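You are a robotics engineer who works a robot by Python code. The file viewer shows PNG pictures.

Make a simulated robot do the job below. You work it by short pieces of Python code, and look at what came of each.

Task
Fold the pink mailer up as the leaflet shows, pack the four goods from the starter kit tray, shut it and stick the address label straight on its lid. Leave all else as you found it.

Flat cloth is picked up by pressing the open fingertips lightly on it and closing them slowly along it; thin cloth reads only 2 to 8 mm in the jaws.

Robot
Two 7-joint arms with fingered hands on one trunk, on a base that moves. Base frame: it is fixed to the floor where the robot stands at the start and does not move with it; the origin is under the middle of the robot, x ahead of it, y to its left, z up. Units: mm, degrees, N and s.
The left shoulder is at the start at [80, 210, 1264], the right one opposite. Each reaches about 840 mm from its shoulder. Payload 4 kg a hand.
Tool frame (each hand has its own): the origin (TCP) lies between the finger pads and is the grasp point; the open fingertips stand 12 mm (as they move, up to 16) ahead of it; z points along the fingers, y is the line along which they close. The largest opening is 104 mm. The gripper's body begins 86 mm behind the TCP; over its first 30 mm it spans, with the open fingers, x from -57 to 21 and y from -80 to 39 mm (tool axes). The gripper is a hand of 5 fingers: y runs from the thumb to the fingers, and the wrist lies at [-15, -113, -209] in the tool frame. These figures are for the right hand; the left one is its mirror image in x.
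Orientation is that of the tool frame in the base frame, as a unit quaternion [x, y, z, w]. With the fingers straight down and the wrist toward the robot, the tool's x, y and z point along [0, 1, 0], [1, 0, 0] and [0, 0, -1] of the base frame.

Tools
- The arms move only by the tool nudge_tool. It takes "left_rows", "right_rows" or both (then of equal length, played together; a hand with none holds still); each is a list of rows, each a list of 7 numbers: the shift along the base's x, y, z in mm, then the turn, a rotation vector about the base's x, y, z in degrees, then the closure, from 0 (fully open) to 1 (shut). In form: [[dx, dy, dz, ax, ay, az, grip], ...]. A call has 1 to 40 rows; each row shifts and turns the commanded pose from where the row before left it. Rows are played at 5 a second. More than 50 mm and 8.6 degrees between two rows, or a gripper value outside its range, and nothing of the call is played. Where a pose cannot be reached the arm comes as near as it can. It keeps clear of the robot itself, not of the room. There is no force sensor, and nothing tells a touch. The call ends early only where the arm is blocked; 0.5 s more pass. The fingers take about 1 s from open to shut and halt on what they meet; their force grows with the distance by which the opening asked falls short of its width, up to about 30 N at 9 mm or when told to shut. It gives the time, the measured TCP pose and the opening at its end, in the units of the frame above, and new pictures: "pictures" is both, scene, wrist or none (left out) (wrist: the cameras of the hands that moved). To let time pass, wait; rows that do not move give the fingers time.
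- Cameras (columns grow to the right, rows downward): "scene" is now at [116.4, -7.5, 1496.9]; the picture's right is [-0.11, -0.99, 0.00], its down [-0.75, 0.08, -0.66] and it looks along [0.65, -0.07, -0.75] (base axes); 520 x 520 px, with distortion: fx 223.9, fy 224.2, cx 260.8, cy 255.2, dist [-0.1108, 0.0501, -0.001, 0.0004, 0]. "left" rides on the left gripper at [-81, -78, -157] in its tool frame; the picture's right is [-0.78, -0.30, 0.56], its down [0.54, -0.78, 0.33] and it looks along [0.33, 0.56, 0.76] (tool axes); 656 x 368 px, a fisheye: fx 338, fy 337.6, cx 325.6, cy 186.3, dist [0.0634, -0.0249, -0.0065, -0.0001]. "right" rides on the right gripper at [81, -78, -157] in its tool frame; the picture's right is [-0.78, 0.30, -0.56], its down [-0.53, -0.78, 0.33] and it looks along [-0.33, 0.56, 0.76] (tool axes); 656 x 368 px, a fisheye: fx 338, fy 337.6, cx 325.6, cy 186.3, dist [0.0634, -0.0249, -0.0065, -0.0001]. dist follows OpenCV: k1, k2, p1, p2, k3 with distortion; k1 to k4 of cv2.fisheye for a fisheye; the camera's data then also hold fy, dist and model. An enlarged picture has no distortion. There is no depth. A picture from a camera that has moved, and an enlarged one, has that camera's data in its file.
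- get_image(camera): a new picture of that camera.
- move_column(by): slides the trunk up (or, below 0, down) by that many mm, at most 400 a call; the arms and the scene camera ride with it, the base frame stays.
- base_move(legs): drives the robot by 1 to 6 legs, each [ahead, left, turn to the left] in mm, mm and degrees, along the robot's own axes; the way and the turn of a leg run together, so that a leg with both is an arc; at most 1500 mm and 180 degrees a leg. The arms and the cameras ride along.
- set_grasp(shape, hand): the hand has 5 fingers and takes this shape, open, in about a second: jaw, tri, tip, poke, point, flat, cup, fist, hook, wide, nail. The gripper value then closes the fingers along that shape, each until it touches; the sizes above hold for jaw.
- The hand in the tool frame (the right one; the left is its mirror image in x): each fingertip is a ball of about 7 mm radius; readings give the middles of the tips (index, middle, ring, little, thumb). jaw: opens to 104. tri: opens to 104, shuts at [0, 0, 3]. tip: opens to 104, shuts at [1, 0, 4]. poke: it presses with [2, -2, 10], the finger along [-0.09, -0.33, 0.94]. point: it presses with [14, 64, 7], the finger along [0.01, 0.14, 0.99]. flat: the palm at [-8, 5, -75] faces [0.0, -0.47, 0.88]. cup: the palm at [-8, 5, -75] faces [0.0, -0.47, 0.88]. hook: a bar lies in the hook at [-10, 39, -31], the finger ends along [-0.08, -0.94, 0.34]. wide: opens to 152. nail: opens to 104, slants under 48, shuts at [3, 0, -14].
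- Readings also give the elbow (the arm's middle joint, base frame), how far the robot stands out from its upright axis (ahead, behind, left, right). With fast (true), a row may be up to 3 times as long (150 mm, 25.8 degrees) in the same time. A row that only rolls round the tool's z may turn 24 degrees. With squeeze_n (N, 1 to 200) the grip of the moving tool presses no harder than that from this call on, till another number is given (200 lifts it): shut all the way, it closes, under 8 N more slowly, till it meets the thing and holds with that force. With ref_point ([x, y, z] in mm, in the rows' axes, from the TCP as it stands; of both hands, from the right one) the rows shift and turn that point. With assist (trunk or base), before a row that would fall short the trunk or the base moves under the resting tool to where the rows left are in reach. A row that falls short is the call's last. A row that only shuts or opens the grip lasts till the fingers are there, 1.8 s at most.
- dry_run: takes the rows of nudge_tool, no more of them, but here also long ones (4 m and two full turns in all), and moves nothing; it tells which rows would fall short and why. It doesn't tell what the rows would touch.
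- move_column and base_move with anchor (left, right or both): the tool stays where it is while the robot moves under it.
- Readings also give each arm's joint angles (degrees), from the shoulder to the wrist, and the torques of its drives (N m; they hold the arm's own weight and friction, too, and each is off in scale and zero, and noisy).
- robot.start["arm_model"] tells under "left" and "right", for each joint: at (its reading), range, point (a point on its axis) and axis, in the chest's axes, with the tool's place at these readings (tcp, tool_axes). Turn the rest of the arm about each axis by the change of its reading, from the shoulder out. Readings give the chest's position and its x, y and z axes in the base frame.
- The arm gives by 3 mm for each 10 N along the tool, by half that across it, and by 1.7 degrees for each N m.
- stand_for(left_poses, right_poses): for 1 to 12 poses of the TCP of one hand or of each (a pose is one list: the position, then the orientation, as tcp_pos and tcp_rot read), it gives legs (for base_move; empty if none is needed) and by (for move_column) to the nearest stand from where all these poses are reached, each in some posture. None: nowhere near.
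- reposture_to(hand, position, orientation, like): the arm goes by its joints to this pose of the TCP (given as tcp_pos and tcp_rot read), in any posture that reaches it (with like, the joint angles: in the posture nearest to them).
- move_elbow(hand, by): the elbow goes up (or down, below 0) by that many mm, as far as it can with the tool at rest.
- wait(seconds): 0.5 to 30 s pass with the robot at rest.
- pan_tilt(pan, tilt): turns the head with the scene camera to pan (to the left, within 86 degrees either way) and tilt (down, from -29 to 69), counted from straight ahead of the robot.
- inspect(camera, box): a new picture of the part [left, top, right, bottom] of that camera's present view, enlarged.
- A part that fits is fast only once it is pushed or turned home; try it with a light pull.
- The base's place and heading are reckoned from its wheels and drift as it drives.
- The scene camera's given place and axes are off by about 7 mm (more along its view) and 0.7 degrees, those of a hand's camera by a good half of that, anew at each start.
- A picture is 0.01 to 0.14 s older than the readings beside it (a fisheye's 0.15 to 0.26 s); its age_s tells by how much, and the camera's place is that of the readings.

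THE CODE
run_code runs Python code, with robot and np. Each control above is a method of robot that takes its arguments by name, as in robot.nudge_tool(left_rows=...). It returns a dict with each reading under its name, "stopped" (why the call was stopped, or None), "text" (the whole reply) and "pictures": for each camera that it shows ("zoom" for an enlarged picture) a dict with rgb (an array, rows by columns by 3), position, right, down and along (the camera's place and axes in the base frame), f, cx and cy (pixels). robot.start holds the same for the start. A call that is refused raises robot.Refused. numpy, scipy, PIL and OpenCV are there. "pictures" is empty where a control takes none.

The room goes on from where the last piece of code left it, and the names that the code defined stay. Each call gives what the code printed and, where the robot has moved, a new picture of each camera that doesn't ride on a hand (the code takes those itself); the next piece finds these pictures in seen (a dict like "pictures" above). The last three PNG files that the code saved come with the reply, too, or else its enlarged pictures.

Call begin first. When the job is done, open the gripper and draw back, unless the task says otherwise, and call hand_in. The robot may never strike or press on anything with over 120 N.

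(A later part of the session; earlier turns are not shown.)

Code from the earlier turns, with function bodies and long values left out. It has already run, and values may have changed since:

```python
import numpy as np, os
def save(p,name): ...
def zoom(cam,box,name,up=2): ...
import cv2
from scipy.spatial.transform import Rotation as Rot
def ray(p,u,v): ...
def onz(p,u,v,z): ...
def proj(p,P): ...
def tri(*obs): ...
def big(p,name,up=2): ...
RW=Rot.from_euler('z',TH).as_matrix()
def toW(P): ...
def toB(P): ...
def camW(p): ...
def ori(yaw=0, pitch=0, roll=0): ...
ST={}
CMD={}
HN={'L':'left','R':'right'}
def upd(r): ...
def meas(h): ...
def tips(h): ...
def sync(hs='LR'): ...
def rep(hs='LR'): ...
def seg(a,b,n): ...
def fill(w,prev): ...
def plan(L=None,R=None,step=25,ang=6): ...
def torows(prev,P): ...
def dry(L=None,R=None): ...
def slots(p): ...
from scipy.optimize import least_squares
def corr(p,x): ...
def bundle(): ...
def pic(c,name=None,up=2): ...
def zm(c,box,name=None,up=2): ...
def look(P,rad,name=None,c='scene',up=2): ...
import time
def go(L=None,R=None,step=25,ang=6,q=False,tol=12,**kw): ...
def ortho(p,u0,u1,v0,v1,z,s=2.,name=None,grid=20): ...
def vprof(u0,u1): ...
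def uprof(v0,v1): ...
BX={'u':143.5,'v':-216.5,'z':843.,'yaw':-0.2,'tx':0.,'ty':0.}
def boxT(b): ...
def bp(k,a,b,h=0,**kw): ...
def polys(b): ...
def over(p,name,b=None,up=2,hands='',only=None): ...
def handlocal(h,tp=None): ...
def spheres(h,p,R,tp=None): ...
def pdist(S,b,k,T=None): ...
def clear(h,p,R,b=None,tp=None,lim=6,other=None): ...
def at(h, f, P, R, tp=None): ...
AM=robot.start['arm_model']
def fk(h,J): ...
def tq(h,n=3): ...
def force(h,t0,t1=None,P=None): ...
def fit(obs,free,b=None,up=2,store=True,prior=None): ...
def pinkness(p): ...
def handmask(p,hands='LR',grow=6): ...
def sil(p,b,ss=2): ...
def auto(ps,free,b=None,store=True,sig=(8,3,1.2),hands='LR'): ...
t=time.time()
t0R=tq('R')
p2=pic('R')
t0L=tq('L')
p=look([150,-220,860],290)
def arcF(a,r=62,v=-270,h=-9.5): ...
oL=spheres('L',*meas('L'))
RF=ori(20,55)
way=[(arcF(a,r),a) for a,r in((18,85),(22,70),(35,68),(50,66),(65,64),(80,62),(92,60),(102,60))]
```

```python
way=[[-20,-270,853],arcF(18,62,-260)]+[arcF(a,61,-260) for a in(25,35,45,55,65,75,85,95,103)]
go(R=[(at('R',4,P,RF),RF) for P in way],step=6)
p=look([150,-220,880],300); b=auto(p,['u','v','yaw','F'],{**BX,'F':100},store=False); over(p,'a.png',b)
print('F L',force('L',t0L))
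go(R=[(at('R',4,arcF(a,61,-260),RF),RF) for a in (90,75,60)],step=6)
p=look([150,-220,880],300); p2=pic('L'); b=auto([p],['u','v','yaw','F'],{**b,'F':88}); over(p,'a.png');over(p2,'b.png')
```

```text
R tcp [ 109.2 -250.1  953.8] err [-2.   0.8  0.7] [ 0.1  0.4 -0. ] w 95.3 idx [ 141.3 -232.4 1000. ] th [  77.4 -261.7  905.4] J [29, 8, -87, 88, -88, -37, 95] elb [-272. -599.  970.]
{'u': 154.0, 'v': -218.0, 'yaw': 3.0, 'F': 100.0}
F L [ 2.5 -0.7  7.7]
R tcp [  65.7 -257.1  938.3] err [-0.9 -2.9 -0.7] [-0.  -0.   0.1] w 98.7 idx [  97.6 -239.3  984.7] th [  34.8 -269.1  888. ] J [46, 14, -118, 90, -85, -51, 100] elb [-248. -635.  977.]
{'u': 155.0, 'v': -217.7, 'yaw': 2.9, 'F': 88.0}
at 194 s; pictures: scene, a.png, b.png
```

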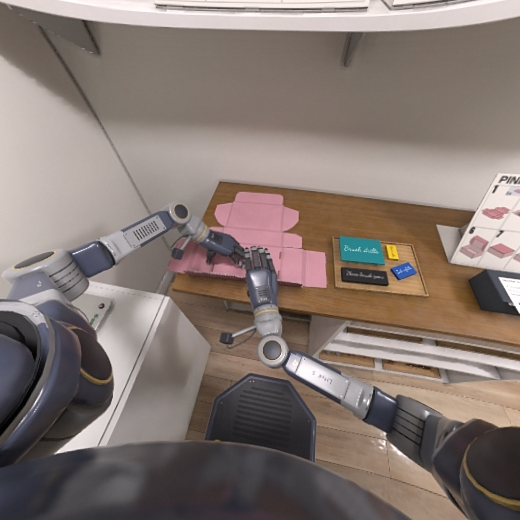

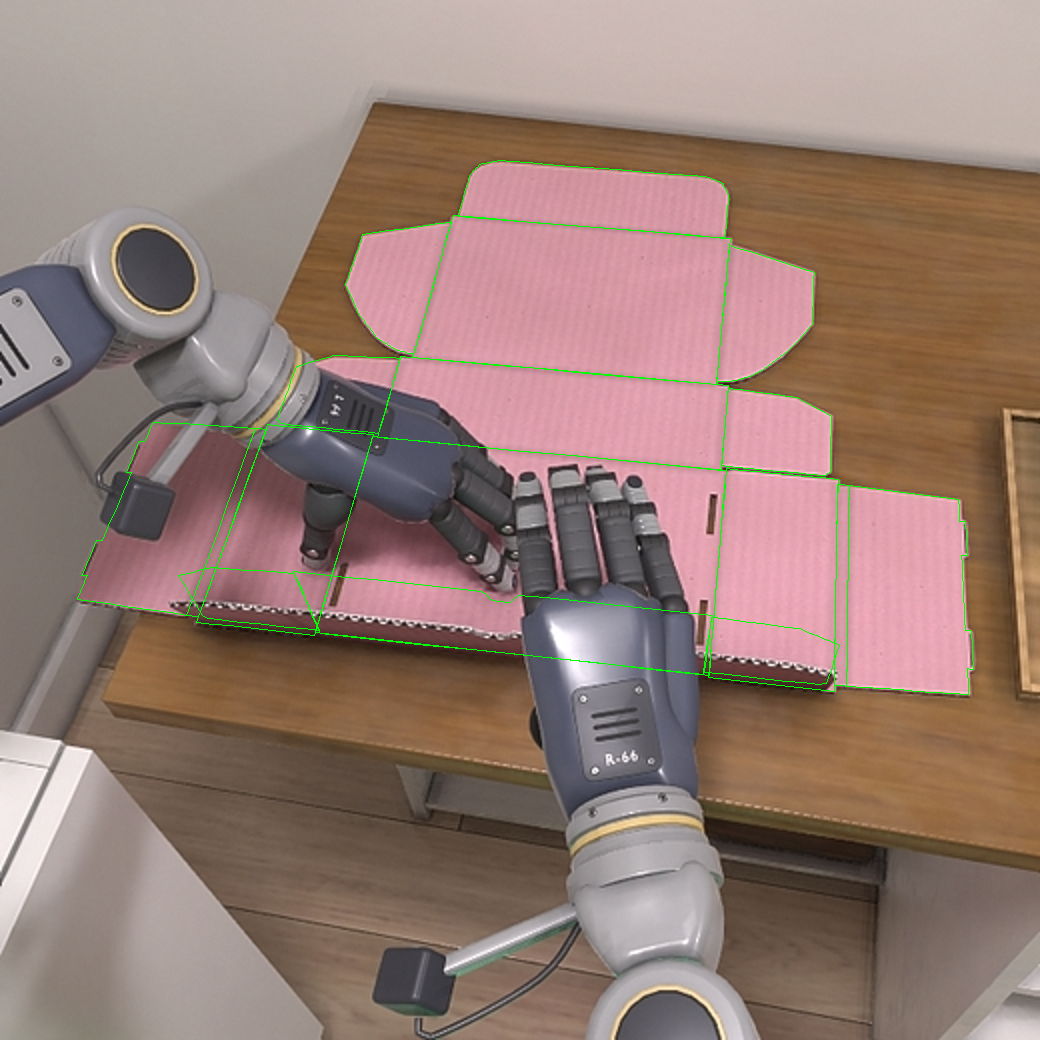

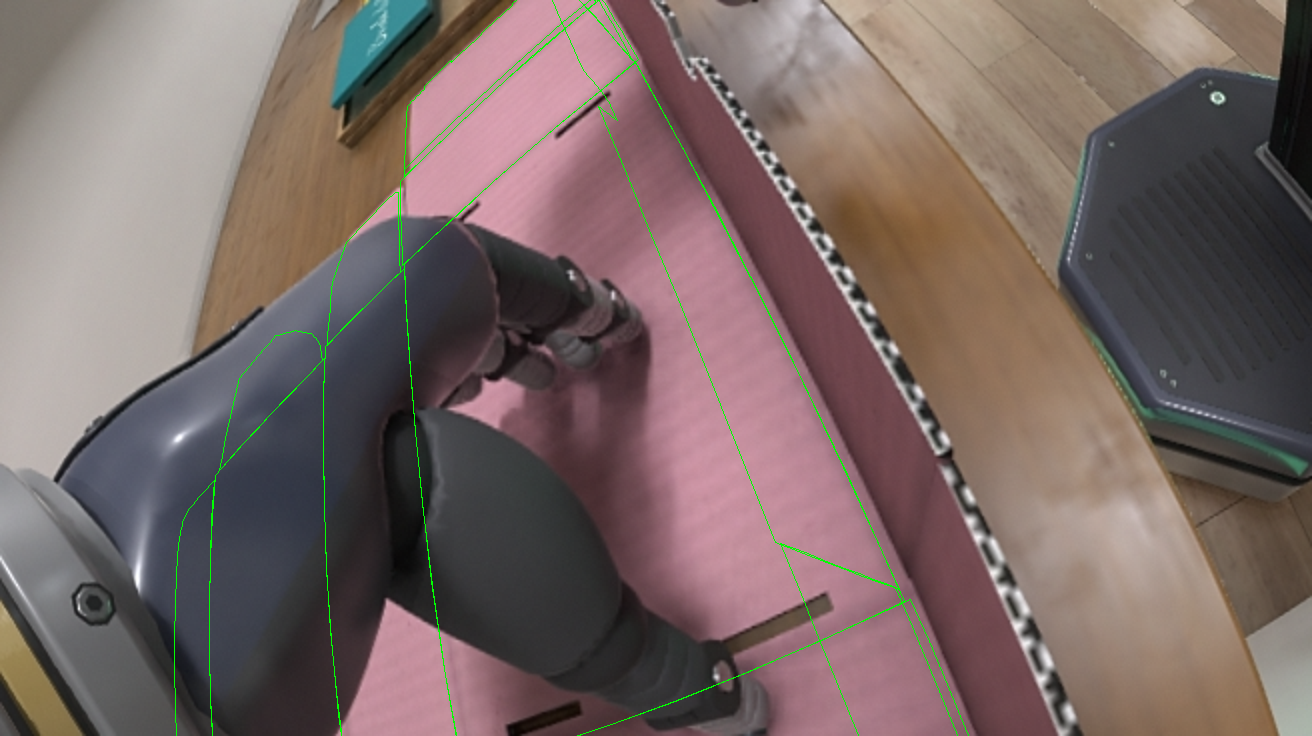

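```python
fit([(p,'F',-148.5,115,305,613),(p,'F',-148.5,-115,712,660),(p2,'F',-148.5,115,945,455),(p2,'F',-148.5,10,700,62)],['F'])
print(ST['right_fingertips'],ST['left_fingertips']); rep()
```

```text
{'F': 68.1} res 10.8
[[5.8, 58.7, 2.9], [-10.6, 59.2, 4.6], [-28.2, 58.9, 0.6], [-43.5, 57.0, -19.2], [-0.6, -60.2, 1.7]] [[-5.9, 58.1, 3.3], [11.0, 59.0, 3.0], [27.5, 59.2, -0.1], [42.9, 57.1, -18.8], [0.2, -59.6, 1.9]]
L tcp [ 123.7 -151.3  852. ] err [-0.3 -1.3  3. ] [-1.  -0.5  0.1] w 98.0 idx [ 122.  -209.7  849.7] th [119.6 -91.8 849.1] J [52, 64, -97, 67, 107, -62, -82] elb [-139.   81. 1140.]
R tcp [  65.7 -256.8  938.5] err [-1.  -2.6 -0.5] [-0.  -0.   0.1] w 98.7 idx [  97.5 -239.   984.9] th [  34.8 -268.8  888.2] J [46, 14, -118, 90, -85, -51, 100] elb [-248. -635.  977.]
at 194 s; pictures: none, as the robot has not moved
```

```python
go(L=[([124,-150,868],None),([168,-150,868],None),([168,-150,858],None)],q=True); t0L=tq('L')
go(L=([168,-150,848.5],None),step=3); print('F L',force('L',t0L))
oL=spheres('L',*meas('L')); RF=ori(10,50)
way=[(arcF(a,60,-268),a) for a in(62,75,85,95,105,115,122,128)]
for P,a in way[-3:]: print(np.array(P),a,clear('R',at('R',4,P,RF),RF,{'F':a},other=oL))
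go(R=[(at('R',4,P,RF),RF) for P,a in way],step=6)
upd(robot.wait(seconds=2)); p1=pic('L','b.png'); print('F L',force('L',t0L))
go(R=[(at('R',4,arcF(a,61,-268),RF),RF) for a in (110,90,75,65)],step=8)
p=look([150,-220,880],300); p2=pic('L'); b=auto([p],['u','v','yaw'],{**BX,'F':90}); over(p,'a.png');over(p2,'c.png')
```

```text
L tcp [ 165.5 -150.1  853.7] err [-2.5 -0.1  5.2] [-0.8 -0.3  0.1] w 98.7 idx [ 163.8 -208.5  851.2] th [160.9 -90.8 850.6] J [43, 64, -92, 54, 110, -65, -86] elb [-106.   55. 1143.]
F L [0.3 2.  9. ]
[  98.9 -271.   901.4] 115 F:thb8:2
[ 105.9 -270.6  898.9] 122 F:thb8:1
[ 111.6 -270.3  896.1] 128 F:thb8:1
R tcp [ 148.5 -263.6  943.5] err [ 0.2 -0.4  0.2] [-0.2  0.1  0.3] w 93.9 idx [ 186.8 -250.7  986.5] th [ 113.  -270.1  899.3] J [76, -18, -109, 82, -103, -24, 87] elb [-331. -484.  982.]
F L [ 3.2 -1.   8.3]
R tcp [  81.5 -267.3  937.8] err [-1.2 -0.1 -0.8] [-0.1 -0.2  0.1] w 99.1 idx [ 119.7 -254.5  981. ] th [  46.2 -274.1  891.1] J [44, -1, -102, 89, -88, -47, 88] elb [-308. -577.  967.]
{'u': 156.9, 'v': -219.4, 'yaw': 4.2}
at 216 s; pictures: scene, b.png, a.png, c.png
```

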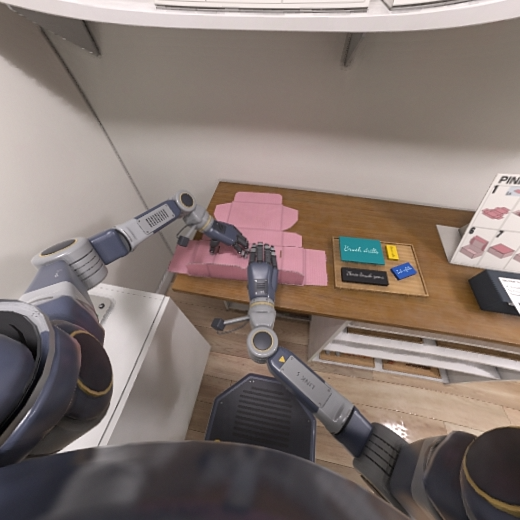

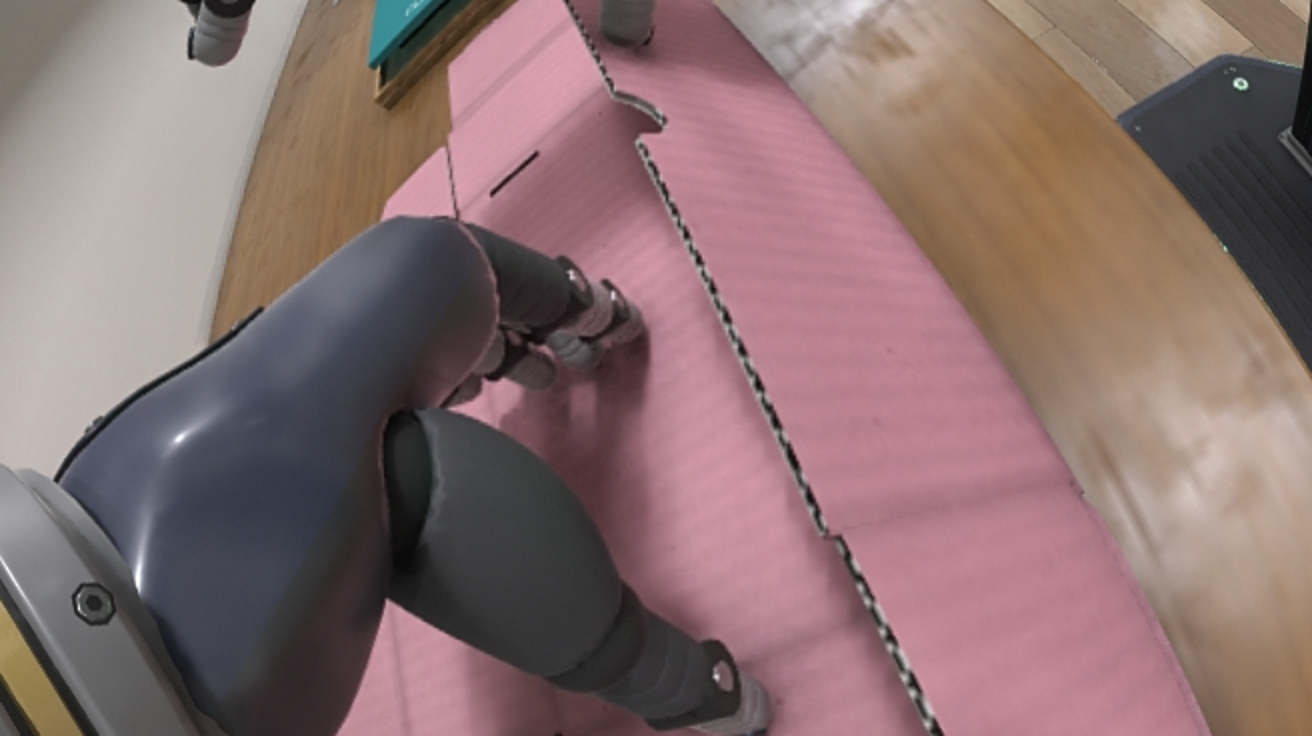

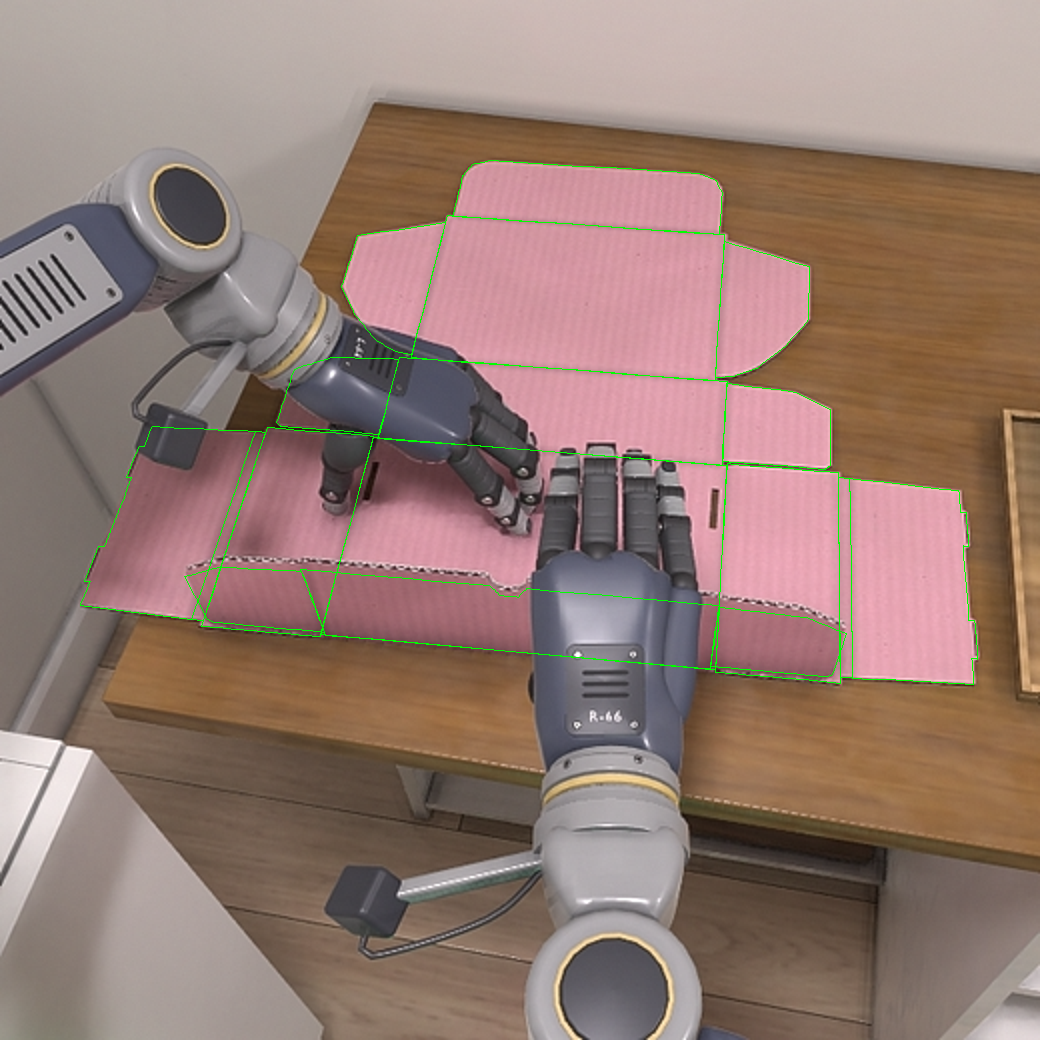

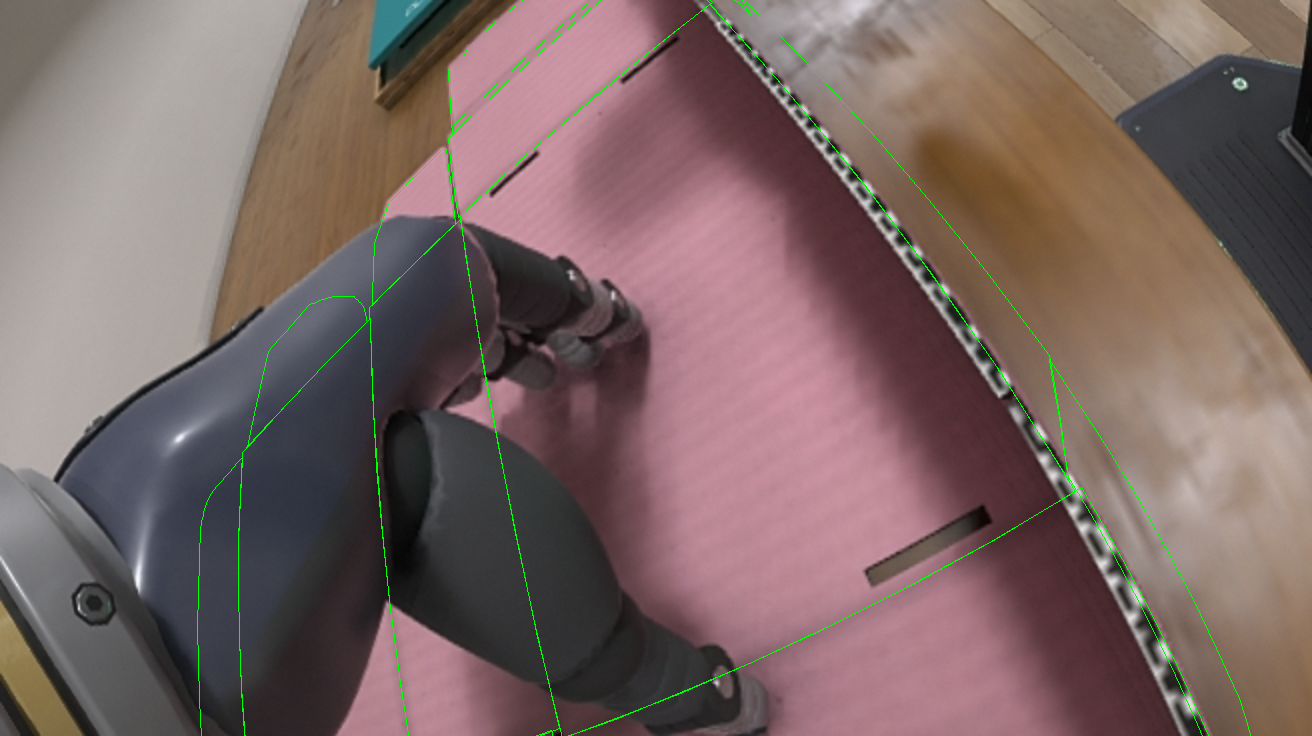

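```python
fit([(p,'F',-148.5,115,303,560),(p,'F',-148.5,-115,718,595),(p2,'F',-148.5,115,1005,395)],['F'])
go(L=[([168,-150,960],None),([120,60,1030],ori(-50))],R=[([60,-290,1000],ori(10,40)),([120,-330,1020],ori(50,10))])
Rg=ori(BX['yaw']+90)
def hp(h,a,b,z,dy,**kw):  # TCP pose over box point
    return (np.r_[bp('floor',a,b)[:2],z],ori(BX['yaw']+dy,**kw))
print(clear('R',*hp('R',0,0,855,90)))
dry(R=[hp('R',0,0,990,90),hp('R',0,0,855,90),([140,-125,855],ori(45)),([83,-120,855],ori(0))])
```

```text
{'F': 95.4} res 3.3
NOTE ['right hand out of reach, approached as far as the arm can: row 15 (row 15: joint 1, 2 at its end (1 is at the shoulder); short by 5.0 mm and 3.0 degrees)']
STOPPED None
L tcp [ 117.    58.9 1030.6] err [-3.  -1.1  0.6] [ 0.3 -0.   0.2] w 97.1 idx [ 150.    10.7 1027.1] th [  78.7  103.8 1029.6] J [78, 83, -87, 74, 114, -70, -59] elb [-247.  154. 1235.]
R tcp [ 116.7 -328.  1017.9] err [-3.3  2.  -2.1] [ 0.9 -1.8 -3. ] w 99.1 idx [ 152.  -281.5 1027. ] th [  78.1 -370.2 1003.6] J [107, -66, -93, 104, -21, -84, -75] elb [-236. -295. 1151.]
Traceback (most recent call last):
  File "code29", line 2, in <module>
    go(L=[([168,-150,960],None),([120,60,1030],ori(-50))],R=[([60,-290,1000],ori(10,40)),([120,-330,1020],ori(50,10))])
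    ~~^^^^^^^^^^^^^^^^^^^^^^^^^^^^^^^^^^^^^^^^^^^^^^^^^^^^^^^^^^^^^^^^^^^^^^^^^^^^^^^^^^^^^^^^^^^^^^^^^^^^^^^^^^^^^^^^^
  File "code17", line 14, in go
    print('STOPPED',r['stopped']); rep(''.join(P)); sync(''.join(P)); raise RuntimeError('stopped/short')
                                                                      ^^^^^^^^^^^^^^^^^^^^^^^^^^^^^^^^^^^
RuntimeError: stopped/short
at 221 s; pictures: scene
```

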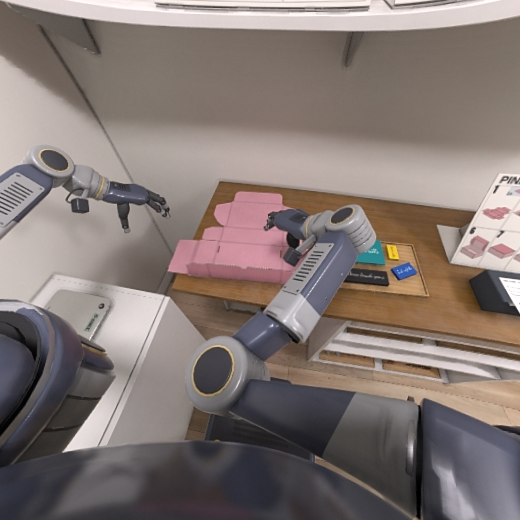

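```python
RNG=np.array(AM['left']['range']); NOM=np.array([40,55,-70,90,40,-75,20.])
def ik(h,P,R,J0=None,elb=None):
    best=None
    for s0 in ([J0] if J0 is not None else [NOM,NOM+[30,0,0,0,40,0,-70],NOM+[-20,0,-40,0,-70,30,80]]):
        def res(J):
            Ps,_,t,Rt=fk(h,J); m=np.maximum(0,np.maximum(RNG[:,0]+15-J,J-RNG[:,1]+15))
            return np.r_[(t-P),3*np.degrees(Rot.from_matrix(Rt@R.T).as_rotvec()),0.02*(J[:3]-NOM[:3])*[.5,1,.3],0.1*m]
        s=least_squares(res,np.clip(s0,RNG[:,0]+1,RNG[:,1]-1),bounds=(RNG[:,0],RNG[:,1]))
        if best is None or s.cost<best.cost: best=s
    return best.x,float(np.linalg.norm(best.fun[:6]))
def repose(h,P,R,like=None):
    J,e=ik(h,np.array(P,float),R) if like is None else (np.array(like,float),0)
    r=upd(robot.reposture_to(hand=HN[h],position=[float(x) for x in toB(P)],orientation=[float(x) for x in Rot.from_matrix(RW@R).as_quat()],like=[float(x) for x in J]))
    CMD[h]=[np.array(P,float),R,CMD[h][2]]; print('ik',J.round(),round(e,1),r['stopped']); rep(h)
go(R=([110,-380,1090],ori(20,10)))
repose('R',[110,-380,1090],ori(50,0))
```

```text
R tcp [ 109.8 -382.1 1089. ] err [-0.2 -2.1 -1. ] [ 0.2 -0.4  0. ] w 99.1 idx [ 162.6 -356.7 1096.8] th [  55.9 -402.1 1076. ] J [106, -61, -113, 115, -36, -86, -41] elb [-240. -309. 1116.]
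Traceback (most recent call last):
  File "code30", line 16, in <module>
    repose('R',[110,-380,1090],ori(50,0))
    ~~~~~~^^^^^^^^^^^^^^^^^^^^^^^^^^^^^^^
  File "code30", line 13, in repose
    r=upd(robot.reposture_to(hand=HN[h],position=[float(x) for x in toB(P)],orientation=[float(x) for x in Rot.from_matrix(RW@R).as_quat()],like=[float(x) for x in J]))
          ~~~~~~~~~~~~~~~~~~^^^^^^^^^^^^^^^^^^^^^^^^^^^^^^^^^^^^^^^^^^^^^^^^^^^^^^^^^^^^^^^^^^^^^^^^^^^^^^^^^^^^^^^^^^^^^^^^^^^^^^^^^^^^^^^^^^^^^^^^^^^^^^^^^^^^^^^^^^^
Refused: it found no way there; nothing moved
at 226 s; pictures: scene
```

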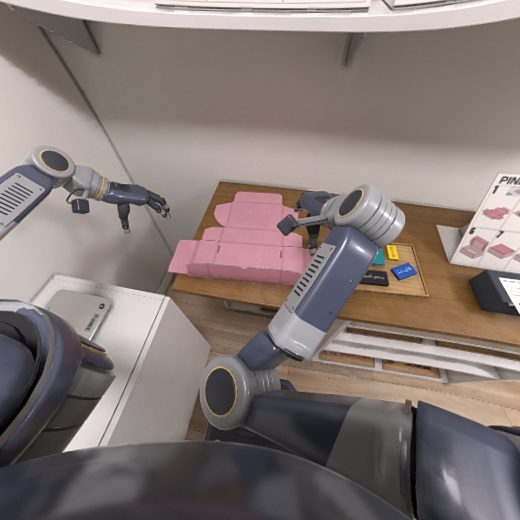

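```python
J0=np.array(ST['right_joint angles'])
def jpath(h,Ja,Jb):
    T=np.array([fk(h,Ja+(np.array(Jb)-Ja)*t)[2] for t in np.linspace(0,1,7)]); return T
for Jb in ([95,-5,-105,125,-10,-50,-10],[90,20,-95,120,10,-50,0],[80,45,-80,115,40,-70,0]):
    print(Jb,jpath('R',J0,Jb).round().tolist())
```

```text
[95, -5, -105, 125, -10, -50, -10] [[108.0, -383.0, 1090.0], [115.0, -403.0, 1066.0], [121.0, -425.0, 1051.0], [127.0, -447.0, 1044.0], [132.0, -468.0, 1045.0], [136.0, -486.0, 1054.0], [138.0, -499.0, 1070.0]]
[90, 20, -95, 120, 10, -50, 0] [[108.0, -383.0, 1090.0], [110.0, -401.0, 1042.0], [111.0, -429.0, 1005.0], [114.0, -464.0, 983.0], [119.0, -502.0, 976.0], [127.0, -537.0, 986.0], [137.0, -565.0, 1012.0]]
[80, 45, -80, 115, 40, -70, 0] [[108.0, -383.0, 1090.0], [90.0, -390.0, 1010.0], [72.0, -426.0, 948.0], [63.0, -481.0, 913.0], [66.0, -543.0, 909.0], [82.0, -598.0, 939.0], [105.0, -632.0, 996.0]]
at 226 s; pictures: none, as the robot has not moved
```

```python
def jmove(h,J):
    _,_,P,R=fk(h,np.array(J,float)); repose(h,P,R,J)
jmove('R',[95,-5,-105,125,-10,-50,-10])
jmove('R',[90,15,-95,128,5,-48,0])
jmove('R',[78,50,-75,122,50,-70,0])
```

```text
ik [  95.   -5. -105.  125.  -10.  -50.  -10.] 0 None
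R tcp [ 138.1 -497.7 1068.1] err [ 0.1  1.1 -1.5] [-0.2 -0.1 -0. ] w 99.1 idx [ 183.9 -479.1 1100.5] th [  95.  -511.6 1030.4] J [92, -48, -78, 125, 7, -48, -69] elb [-303. -333. 1076.]
Traceback (most recent call last):
  File "code32", line 4, in <module>
    jmove('R',[90,15,-95,128,5,-48,0])
    ~~~~~^^^^^^^^^^^^^^^^^^^^^^^^^^^^^
  File "code32", line 2, in jmove
    _,_,P,R=fk(h,np.array(J,float)); repose(h,P,R,J)
                                     ~~~~~~^^^^^^^^^
  File "code30", line 13, in repose
    r=upd(robot.reposture_to(hand=HN[h],position=[float(x) for x in toB(P)],orientation=[float(x) for x in Rot.from_matrix(RW@R).as_quat()],like=[float(x) for x in J]))
          ~~~~~~~~~~~~~~~~~~^^^^^^^^^^^^^^^^^^^^^^^^^^^^^^^^^^^^^^^^^^^^^^^^^^^^^^^^^^^^^^^^^^^^^^^^^^^^^^^^^^^^^^^^^^^^^^^^^^^^^^^^^^^^^^^^^^^^^^^^^^^^^^^^^^^^^^^^^^^
Refused: it found no way there; nothing moved
at 231 s; pictures: scene
```

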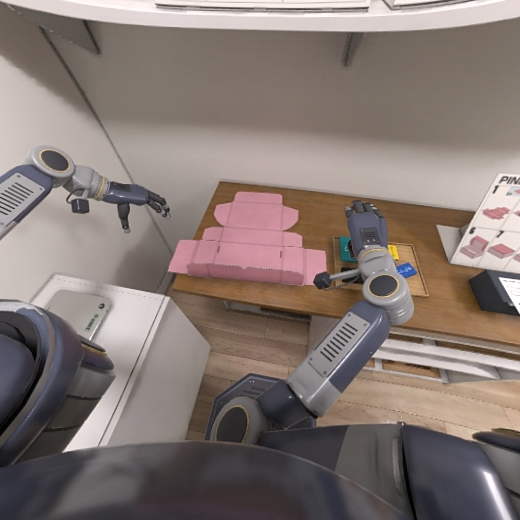

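```python
r=upd(robot.move_elbow(hand='right',by=-120)); print(r['text'][:200]); rep('R')
```

```text
t: 234.5
left_tcp_pos: [856.1, 661.3, 1030.6]
left_tcp_rot: [0.971, 0.237, 0.002, -0.001]
left_width: 97.1
left_shape: jaw
left_fingertips: [[-5.9, 58.1, 3.3], [11.1, 59.0, 4.3], [27.5, 59.2, -0.1], [
R tcp [ 139.2 -498.4 1070.4] err [1.1 0.4 0.8] [-0. -0.  0.] w 99.1 idx [ 185.  -479.9 1102.8] th [  96.1 -512.2 1032.7] J [94, -4, -105, 125, -10, -50, -9] elb [-313. -546.  972.]
at 235 s; pictures: scene
```

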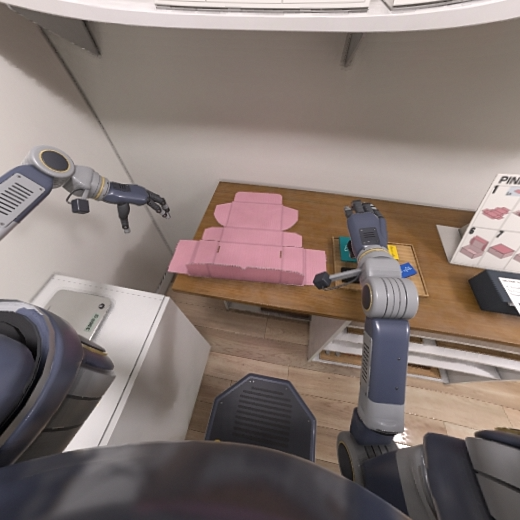

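```python
go(R=([120,-560,1070],ori(45,25)))
if ST['right_joint angles'][1]>3:
    upd(robot.move_elbow(hand='right',by=100)); rep('R')
```

```text
NOTE ['right hand out of reach, approached as far as the arm can: row 2 (row 2: joint 1 at its end (1 is at the shoulder); short by 4.0 mm and 2.0 degrees)']
STOPPED None
R tcp [ 135.9 -510.9 1069.2] err [15.9 49.1 -0.8] [ -4.5 -14.2 -28.4] w 99.1 idx [ 180.7 -486.4 1098.8] th [  92.5 -530.3 1034.3] J [106, -28, -93, 126, 14, -66, -52] elb [-273. -425. 1004.]
Traceback (most recent call last):
  File "code34", line 1, in <module>
    go(R=([120,-560,1070],ori(45,25)))
    ~~^^^^^^^^^^^^^^^^^^^^^^^^^^^^^^^^
  File "code17", line 14, in go
    print('STOPPED',r['stopped']); rep(''.join(P)); sync(''.join(P)); raise RuntimeError('stopped/short')
                                                                      ^^^^^^^^^^^^^^^^^^^^^^^^^^^^^^^^^^^
RuntimeError: stopped/short
at 238 s; pictures: scene
```

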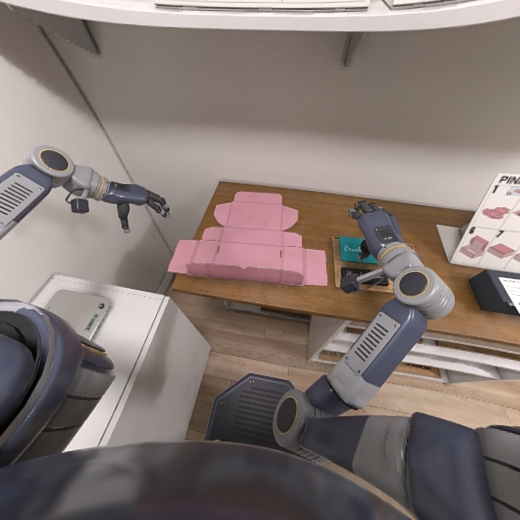

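```python
upd(robot.move_elbow(hand='right',by=-120)); upd(robot.move_column(by=120)); sync(); rep()
J0=np.array(ST['right_joint angles'])
for Jb in ([78,55,-70,125,45,-85,20],[70,45,-75,120,35,-80,20],[50,40,-60,115,30,-85,20],[80,35,-85,120,20,-70,10]):
    T=jpath('R',J0,Jb); print(Jb,T[-1],T[:,2].min())
    if T[:,2].min()<1000: continue
    try: jmove('R',Jb); break
    except robot.Refused as e: print(e)
```

```text
L tcp [ 117.    58.8 1148.6] err [0. 0. 0.] [0. 0. 0.] w 97.1 idx [ 150.1   10.6 1145.2] th [  78.7  103.7 1147.5] J [78, 84, -87, 74, 114, -70, -60] elb [-245.  152. 1356.]
R tcp [ 134.  -512.1 1187.5] err [0. 0. 0.] [0. 0. 0.] w 99.1 idx [ 178.9 -487.5 1216.9] th [  90.5 -531.6 1152.7] J [106, -28, -92, 126, 14, -66, -52] elb [-274. -423. 1124.]
[78, 55, -70, 125, 45, -85, 20] [  69.7 -644.1 1192.6] 1117.9555936347845
it found no way there; nothing moved
[70, 45, -75, 120, 35, -80, 20] [  96.6 -585.5 1144.5] 1101.4460234562553
it found no way there; nothing moved
[50, 40, -60, 115, 30, -85, 20] [ 126.9 -529.1 1159. ] 1082.8062537769197
it found no way there; nothing moved
[80, 35, -85, 120, 20, -70, 10] [ 105.9 -610.1 1114.5] 1099.7550476804047
ik [ 80.  35. -85. 120.  20. -70.  10.] 0 None
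R tcp [ 106.2 -610.3 1114.1] err [ 0.3 -0.2 -0.4] [-0.1  0.2 -0. ] w 99.1 idx [ 162.4 -594.6 1123.1] th [  50.3 -621.4 1099.1] J [80, 33, -84, 120, 20, -71, 8] elb [-285. -726. 1138.]
at 247 s; pictures: scene
```

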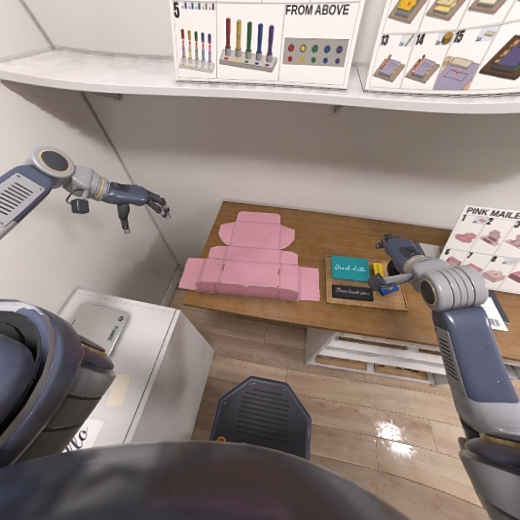

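```python
upd(robot.move_column(by=-120)); sync()
def elb(h,lo=40,by=60):
    for i in range(3):
        if ST[HN[h]+'_joint angles'][1]>=lo: break
        upd(robot.move_elbow(hand=HN[h],by=by))
elb('R',50)
go(R=([130,-400,1020],ori(50,0)),L=([100,120,1060],ori(-40)))
dry(R=[hp('R',0,0,990,90),hp('R',0,0,855,90),([140,-125,855],ori(45)),([83,-120,855],ori(0))])
go(R=[hp('R',0,0,990,90),hp('R',0,0,860,90)])
t0R=tq('R')
go(R=hp('R',0,0,851.5,90),step=3); print(force('R',t0R))
p=look([150,-220,880],300); auto([p],['u','v','yaw']); over(p,'a.png',up=1.5)
```

```text
L tcp [  99.   121.5 1058.1] err [-1.   1.5 -1.9] [-0.  -0.2 -0.1] w 97.1 idx [ 139.7   79.6 1054.9] th [  53.7  159.5 1056.8] J [84, 86, -85, 71, 115, -72, -58] elb [-279.  156. 1249.]
R tcp [ 129.7 -401.8 1018.9] err [-0.3 -1.8 -1.1] [ 0.2 -0.1 -0.4] w 99.1 idx [ 163.3 -353.3 1016.2] th [  91.8 -446.8 1016.4] J [38, 76, -86, 97, 71, -59, 9] elb [ -80. -759. 1193.]
Traceback (most recent call last):
  File "code36", line 8, in <module>
    dry(R=[hp('R',0,0,990,90),hp('R',0,0,855,90),([140,-125,855],ori(45)),([83,-120,855],ori(0))])
           ^^
NameError: name 'hp' is not defined
at 257 s; pictures: scene
```

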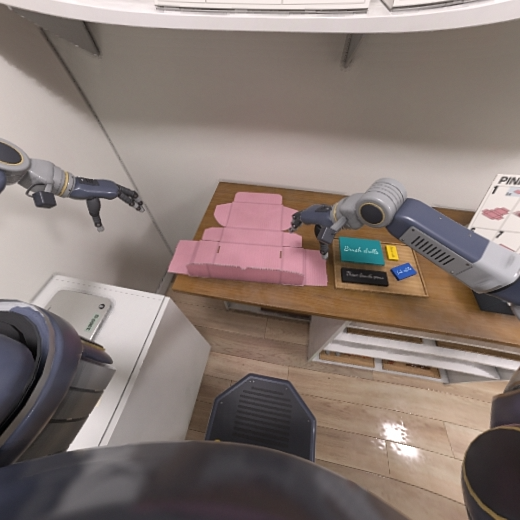

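```python
def hp(h,a,b,z,dy,**kw):  # TCP pose over box point
    return (np.r_[bp('floor',a,b)[:2],z],ori(BX['yaw']+dy,**kw))
print(clear('R',*hp('R',0,0,855,90)))
dry(R=[hp('R',0,0,990,90),hp('R',0,0,855,90),([140,-125,855],ori(45)),([83,-120,855],ori(0))])
go(R=[hp('R',0,0,990,90),hp('R',0,0,860,90)])
t0R=tq('R')
go(R=hp('R',0,0,851.5,90),step=3); print(force('R',t0R))
p=look([150,-220,880],300); auto([p],['u','v','yaw']); over(p,'a.png',up=1.5)
```

```text
floor:mid8:-1 table:mid8:2
DRY: every row is in reach
R tcp [ 157.2 -219.8  857.8] err [ 0.3 -0.4 -2.2] [ 0.   0.  -0.2] w 99.1 idx [ 147.3 -161.6  854.9] th [ 161.6 -278.5  855.5] J [-8, 64, -77, 35, 99, -56, -66] elb [ -29. -547. 1131.]
R tcp [ 157.3 -220.7  852.9] err [ 0.4 -1.3  1.4] [ 0.6 -0.1 -0.2] w 98.6 idx [ 147.4 -162.5  850.6] th [ 161.7 -279.4  850. ] J [-8, 63, -76, 34, 99, -55, -67] elb [ -29. -547. 1129.]
[-0.3 -0.7  5.6]
{'u': 156.7, 'v': -218.5, 'yaw': 4.2}
at 270 s; pictures: scene, a.png
```

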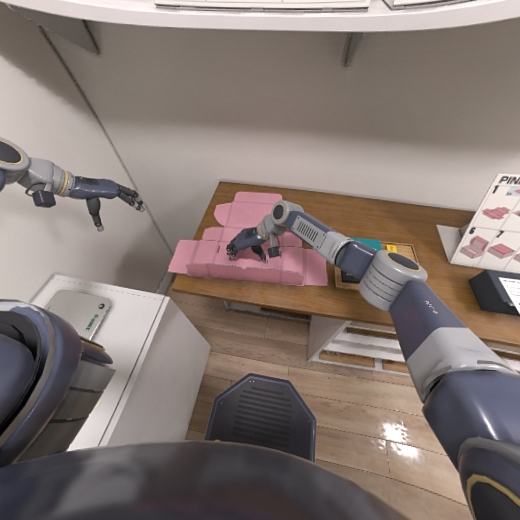

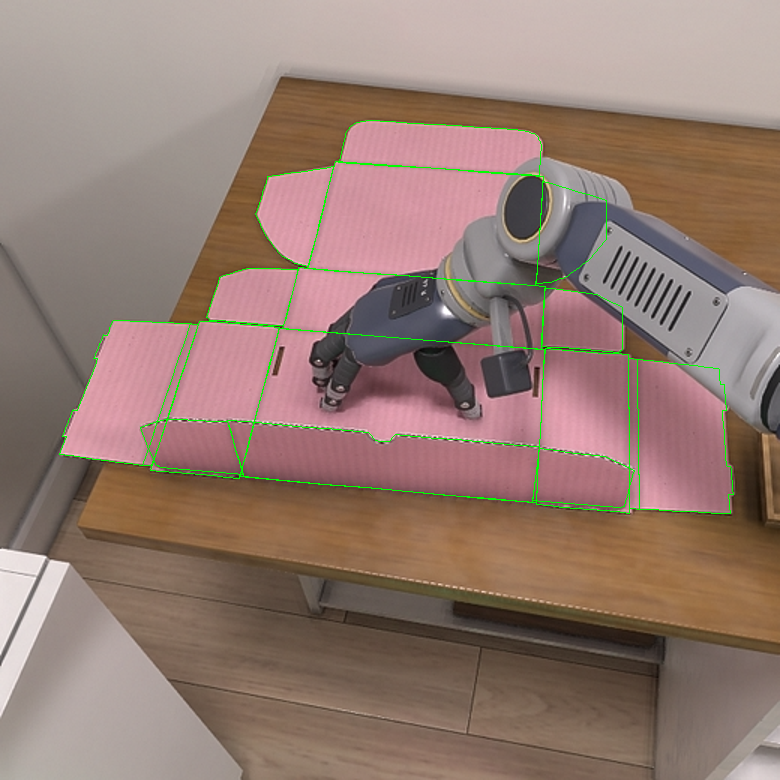

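```python
def drag(h,u,v,yaw,n=1,**kw):
    # move the box (held by hand h) to the new pose
    c0=np.array([BX['u'],BX['v'],0]); c1=np.array([u,v,0.]); dy=yaw-BX['yaw']; P0,R0=CMD[h][:2]; W=[]
    n=max(1,int(abs(dy)/8))
    for t in np.linspace(0,1,n+1)[1:]:
        Rz=Rot.from_euler('z',dy*t,degrees=True).as_matrix(); W.append((c0+(c1-c0)*t+Rz@(P0-c0),Rz@R0))
    go(**{h:W},step=8,ang=3,**kw); BX.update(u=u,v=v,yaw=yaw)
drag('R',140,-165,-18)
p=look([150,-200,880],330); auto([p],['u','v','yaw'],sig=(14,6,2,1.2)); over(p,'a.png',up=1.5); print(force('R',t0R))
```

```text
R tcp [ 139.5 -165.3  853.9] err [-0.4  0.6  2.4] [ 0.9 -0.3 -0.4] w 104.0 idx [ 152.5 -107.8  852. ] th [ 121.2 -221.3  850.6] J [-10, 64, -86, 46, 82, -38, -22] elb [ -25. -537. 1135.]
{'u': 156.7, 'v': -218.5, 'yaw': 4.1}
[-2.3 -3.8  8.2]
at 280 s; pictures: scene, a.png
```

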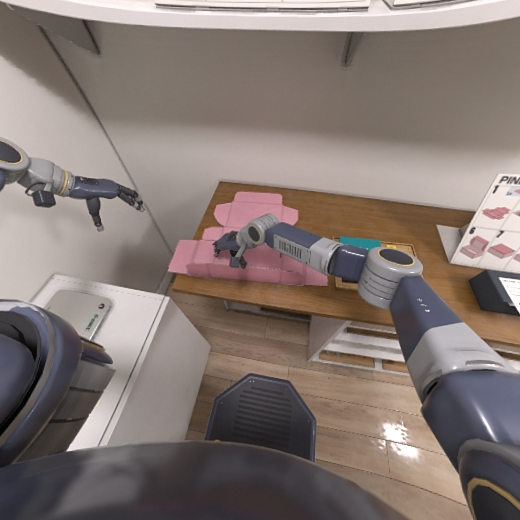

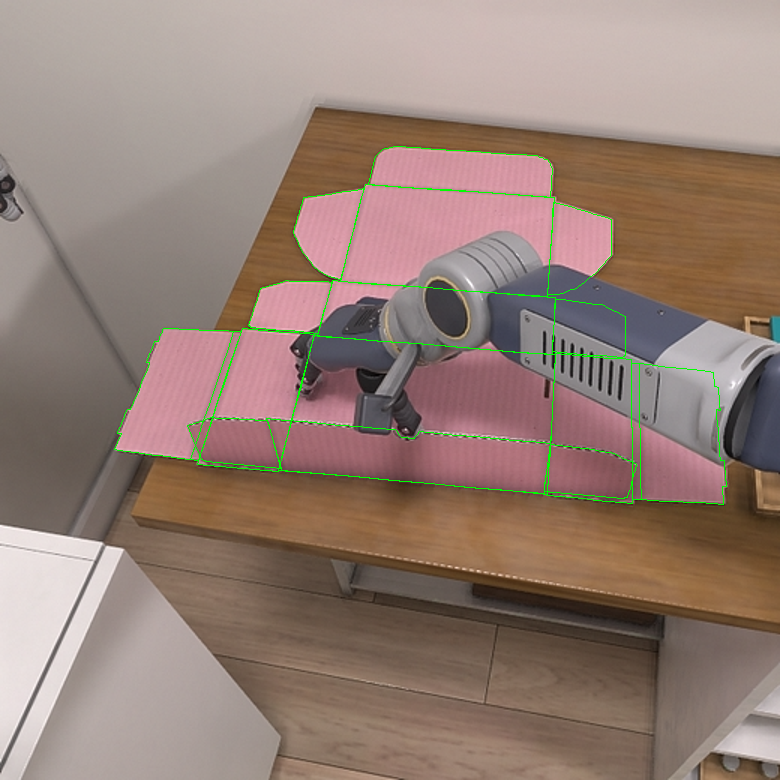

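```python
go(R=[([140,-165,990],None),([100,-480,1040],ori(40))])
Rl=ori(BX['yaw'],-4); P=bp('F',-75.5-40,28)
print(P,clear('L',P,Rl))
dry(L=[(P+[0,0,110],Rl),(P,Rl),([120,-100,883],ori(-45,-4)),([111,-47,883],ori(-90,-4))])
go(L=[(P+[0,0,110],Rl,0.4),(P,Rl,0.55)])
go(L=(None,None,1),squeeze_n=25)
p=pic('L'); over(p,'a.png',up=1.5); print(ST['left_fingertips']); rep('L')
```

```text
R tcp [ 100.8 -482.  1040.8] err [ 0.8 -2.   0.8] [ 0.1 -0.1 -0.1] w 103.9 idx [ 142.1 -439.9 1038.1] th [  55.8 -520.  1038.3] J [55, 82, -88, 110, 74, -58, 16] elb [-142. -821. 1223.]
[  83.1 -195.7  882.8] 
DRY: every row is in reach
L tcp [  81.  -196.9  882.5] err [-2.1 -1.1 -0.3] [-0.1 -0.  -0.4] w 46.0 idx [ 110.5 -200.6  877.1] th [  50.3 -199.   881.6] J [48, 76, -118, 108, 30, -64, 88] elb [-104.   84. 1197.]
L tcp [  81.1 -196.9  883. ] err [-2.  -1.2  0.2] [-0.1 -0.  -0.5] w 0.0 idx [  86.7 -202.4  879.3] th [  72.4 -197.9  880. ] J [48, 76, -118, 108, 30, -64, 88] elb [-104.   84. 1197.]
[[-5.6, 7.7, 3.6], [11.5, 5.5, 2.9], [27.1, 4.9, 0.2], [42.5, 3.4, -13.1], [-2.0, -5.7, 3.3]]
L tcp [  81.  -197.1  882.7] err [-2.1 -1.4 -0.1] [-0.1 -0.  -0.5] w 0.0 idx [  88.8 -202.3  878.6] th [  75.3 -199.5  879.8] J [48, 76, -118, 108, 30, -64, 88] elb [-104.   84. 1197.]
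at 294 s; pictures: scene, a.png
```

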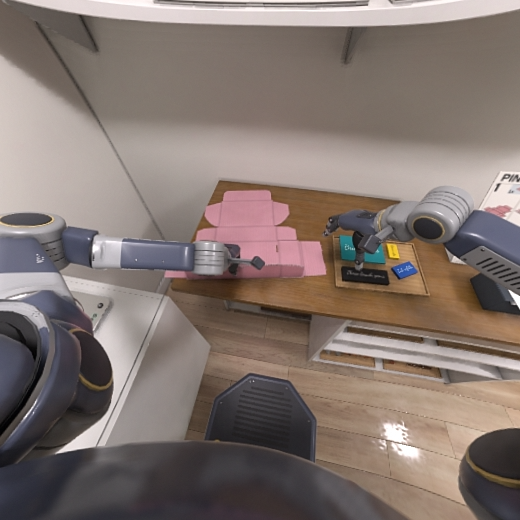

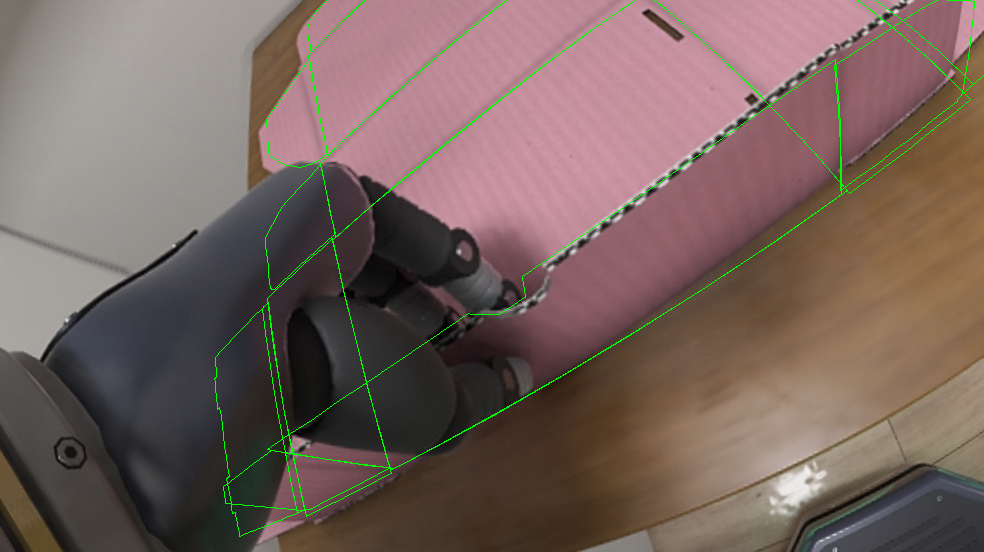

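```python
p=look([150,-200,880],330); auto([p],['u','v','yaw'],{**BX,'yaw':8,'u':165},sig=(14,6,2,1.2))
drag('L',145,-150,-25)
p=look([150,-200,880],330); auto([p],['u','v','yaw'],sig=(14,6,2,1.2)); over(p,'a.png',up=1.5)
```

```text
{'u': 161.1, 'v': -211.6, 'yaw': 11.2}
L tcp [ 90.3 -90.  881.9] err [-1.1  1.1 -0.9] [-0.2  0.1 -0. ] w 0.0 idx [ 95.5 -98.6 877. ] th [ 86.8 -87.4 879.9] J [78, 60, -101, 98, 64, -51, -9] elb [-251.  118. 1119.]
{'u': 154.5, 'v': -137.1, 'yaw': -15.7}
at 299 s; pictures: scene, a.png
```

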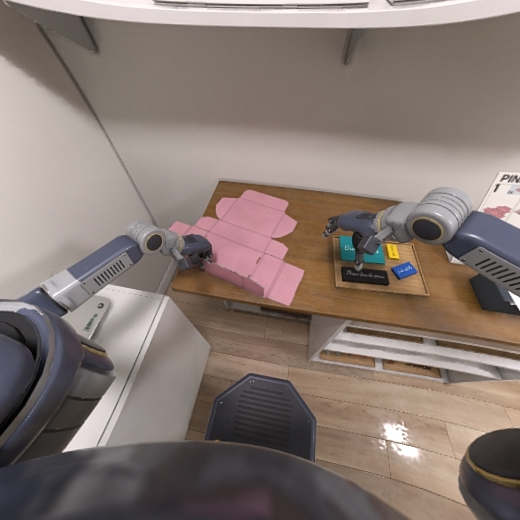

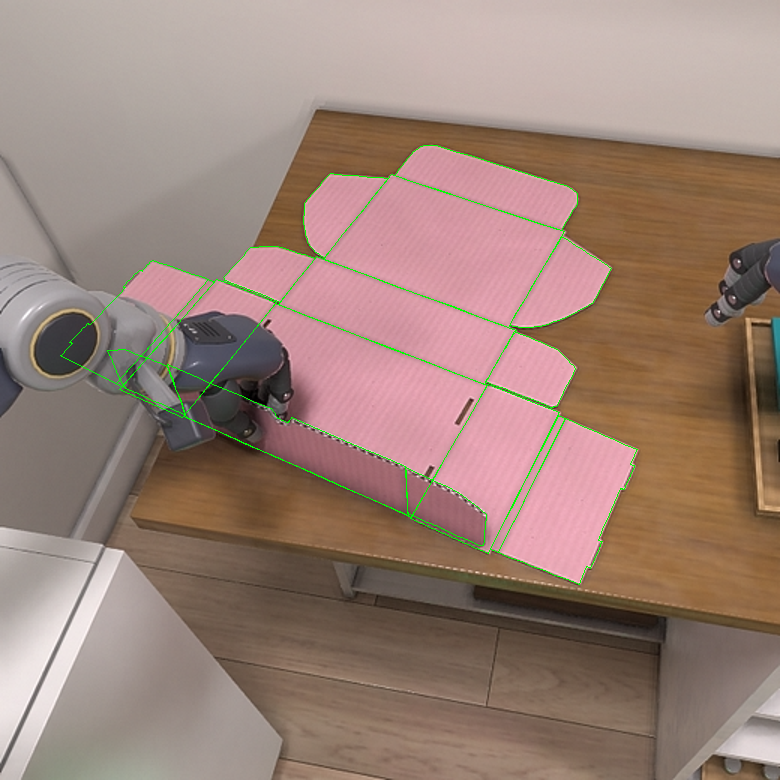

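```python
drag('L',130,-120,-50)
p=look([120,-220,880],330); auto([p],['u','v','yaw'],sig=(14,6,2,1.2))
dry(L=([111,-47,883],ori(-105,-4)))
drag('L',100,-118,-78)
p=look([100,-220,880],330); auto([p],['u','v','yaw'],sig=(14,6,2,1.2)); over(p,'a.png',up=1.5)
```

```text
L tcp [103.5 -46.  881.6] err [-0.2  0.5 -1.2] [-0.3 -0.   0. ] w 0.0 idx [102.1 -56.2 876.9] th [101.5 -41.6 878.9] J [70, 65, -94, 77, 97, -64, -66] elb [-216.  119. 1138.]
{'u': 132.4, 'v': -117.9, 'yaw': -47.0}
DRY: every row is in reach
L tcp [110.8 -41.8 881. ] err [-1.4  0.2 -1.8] [-0.1  0.1  0.1] w 0.0 idx [104.  -48.7 876.7] th [112.2 -36.9 878.4] J [57, 68, -90, 61, 104, -82, -98] elb [-157.  101. 1149.]
{'u': 93.4, 'v': -116.2, 'yaw': -81.3}
at 305 s; pictures: scene, a.png
```

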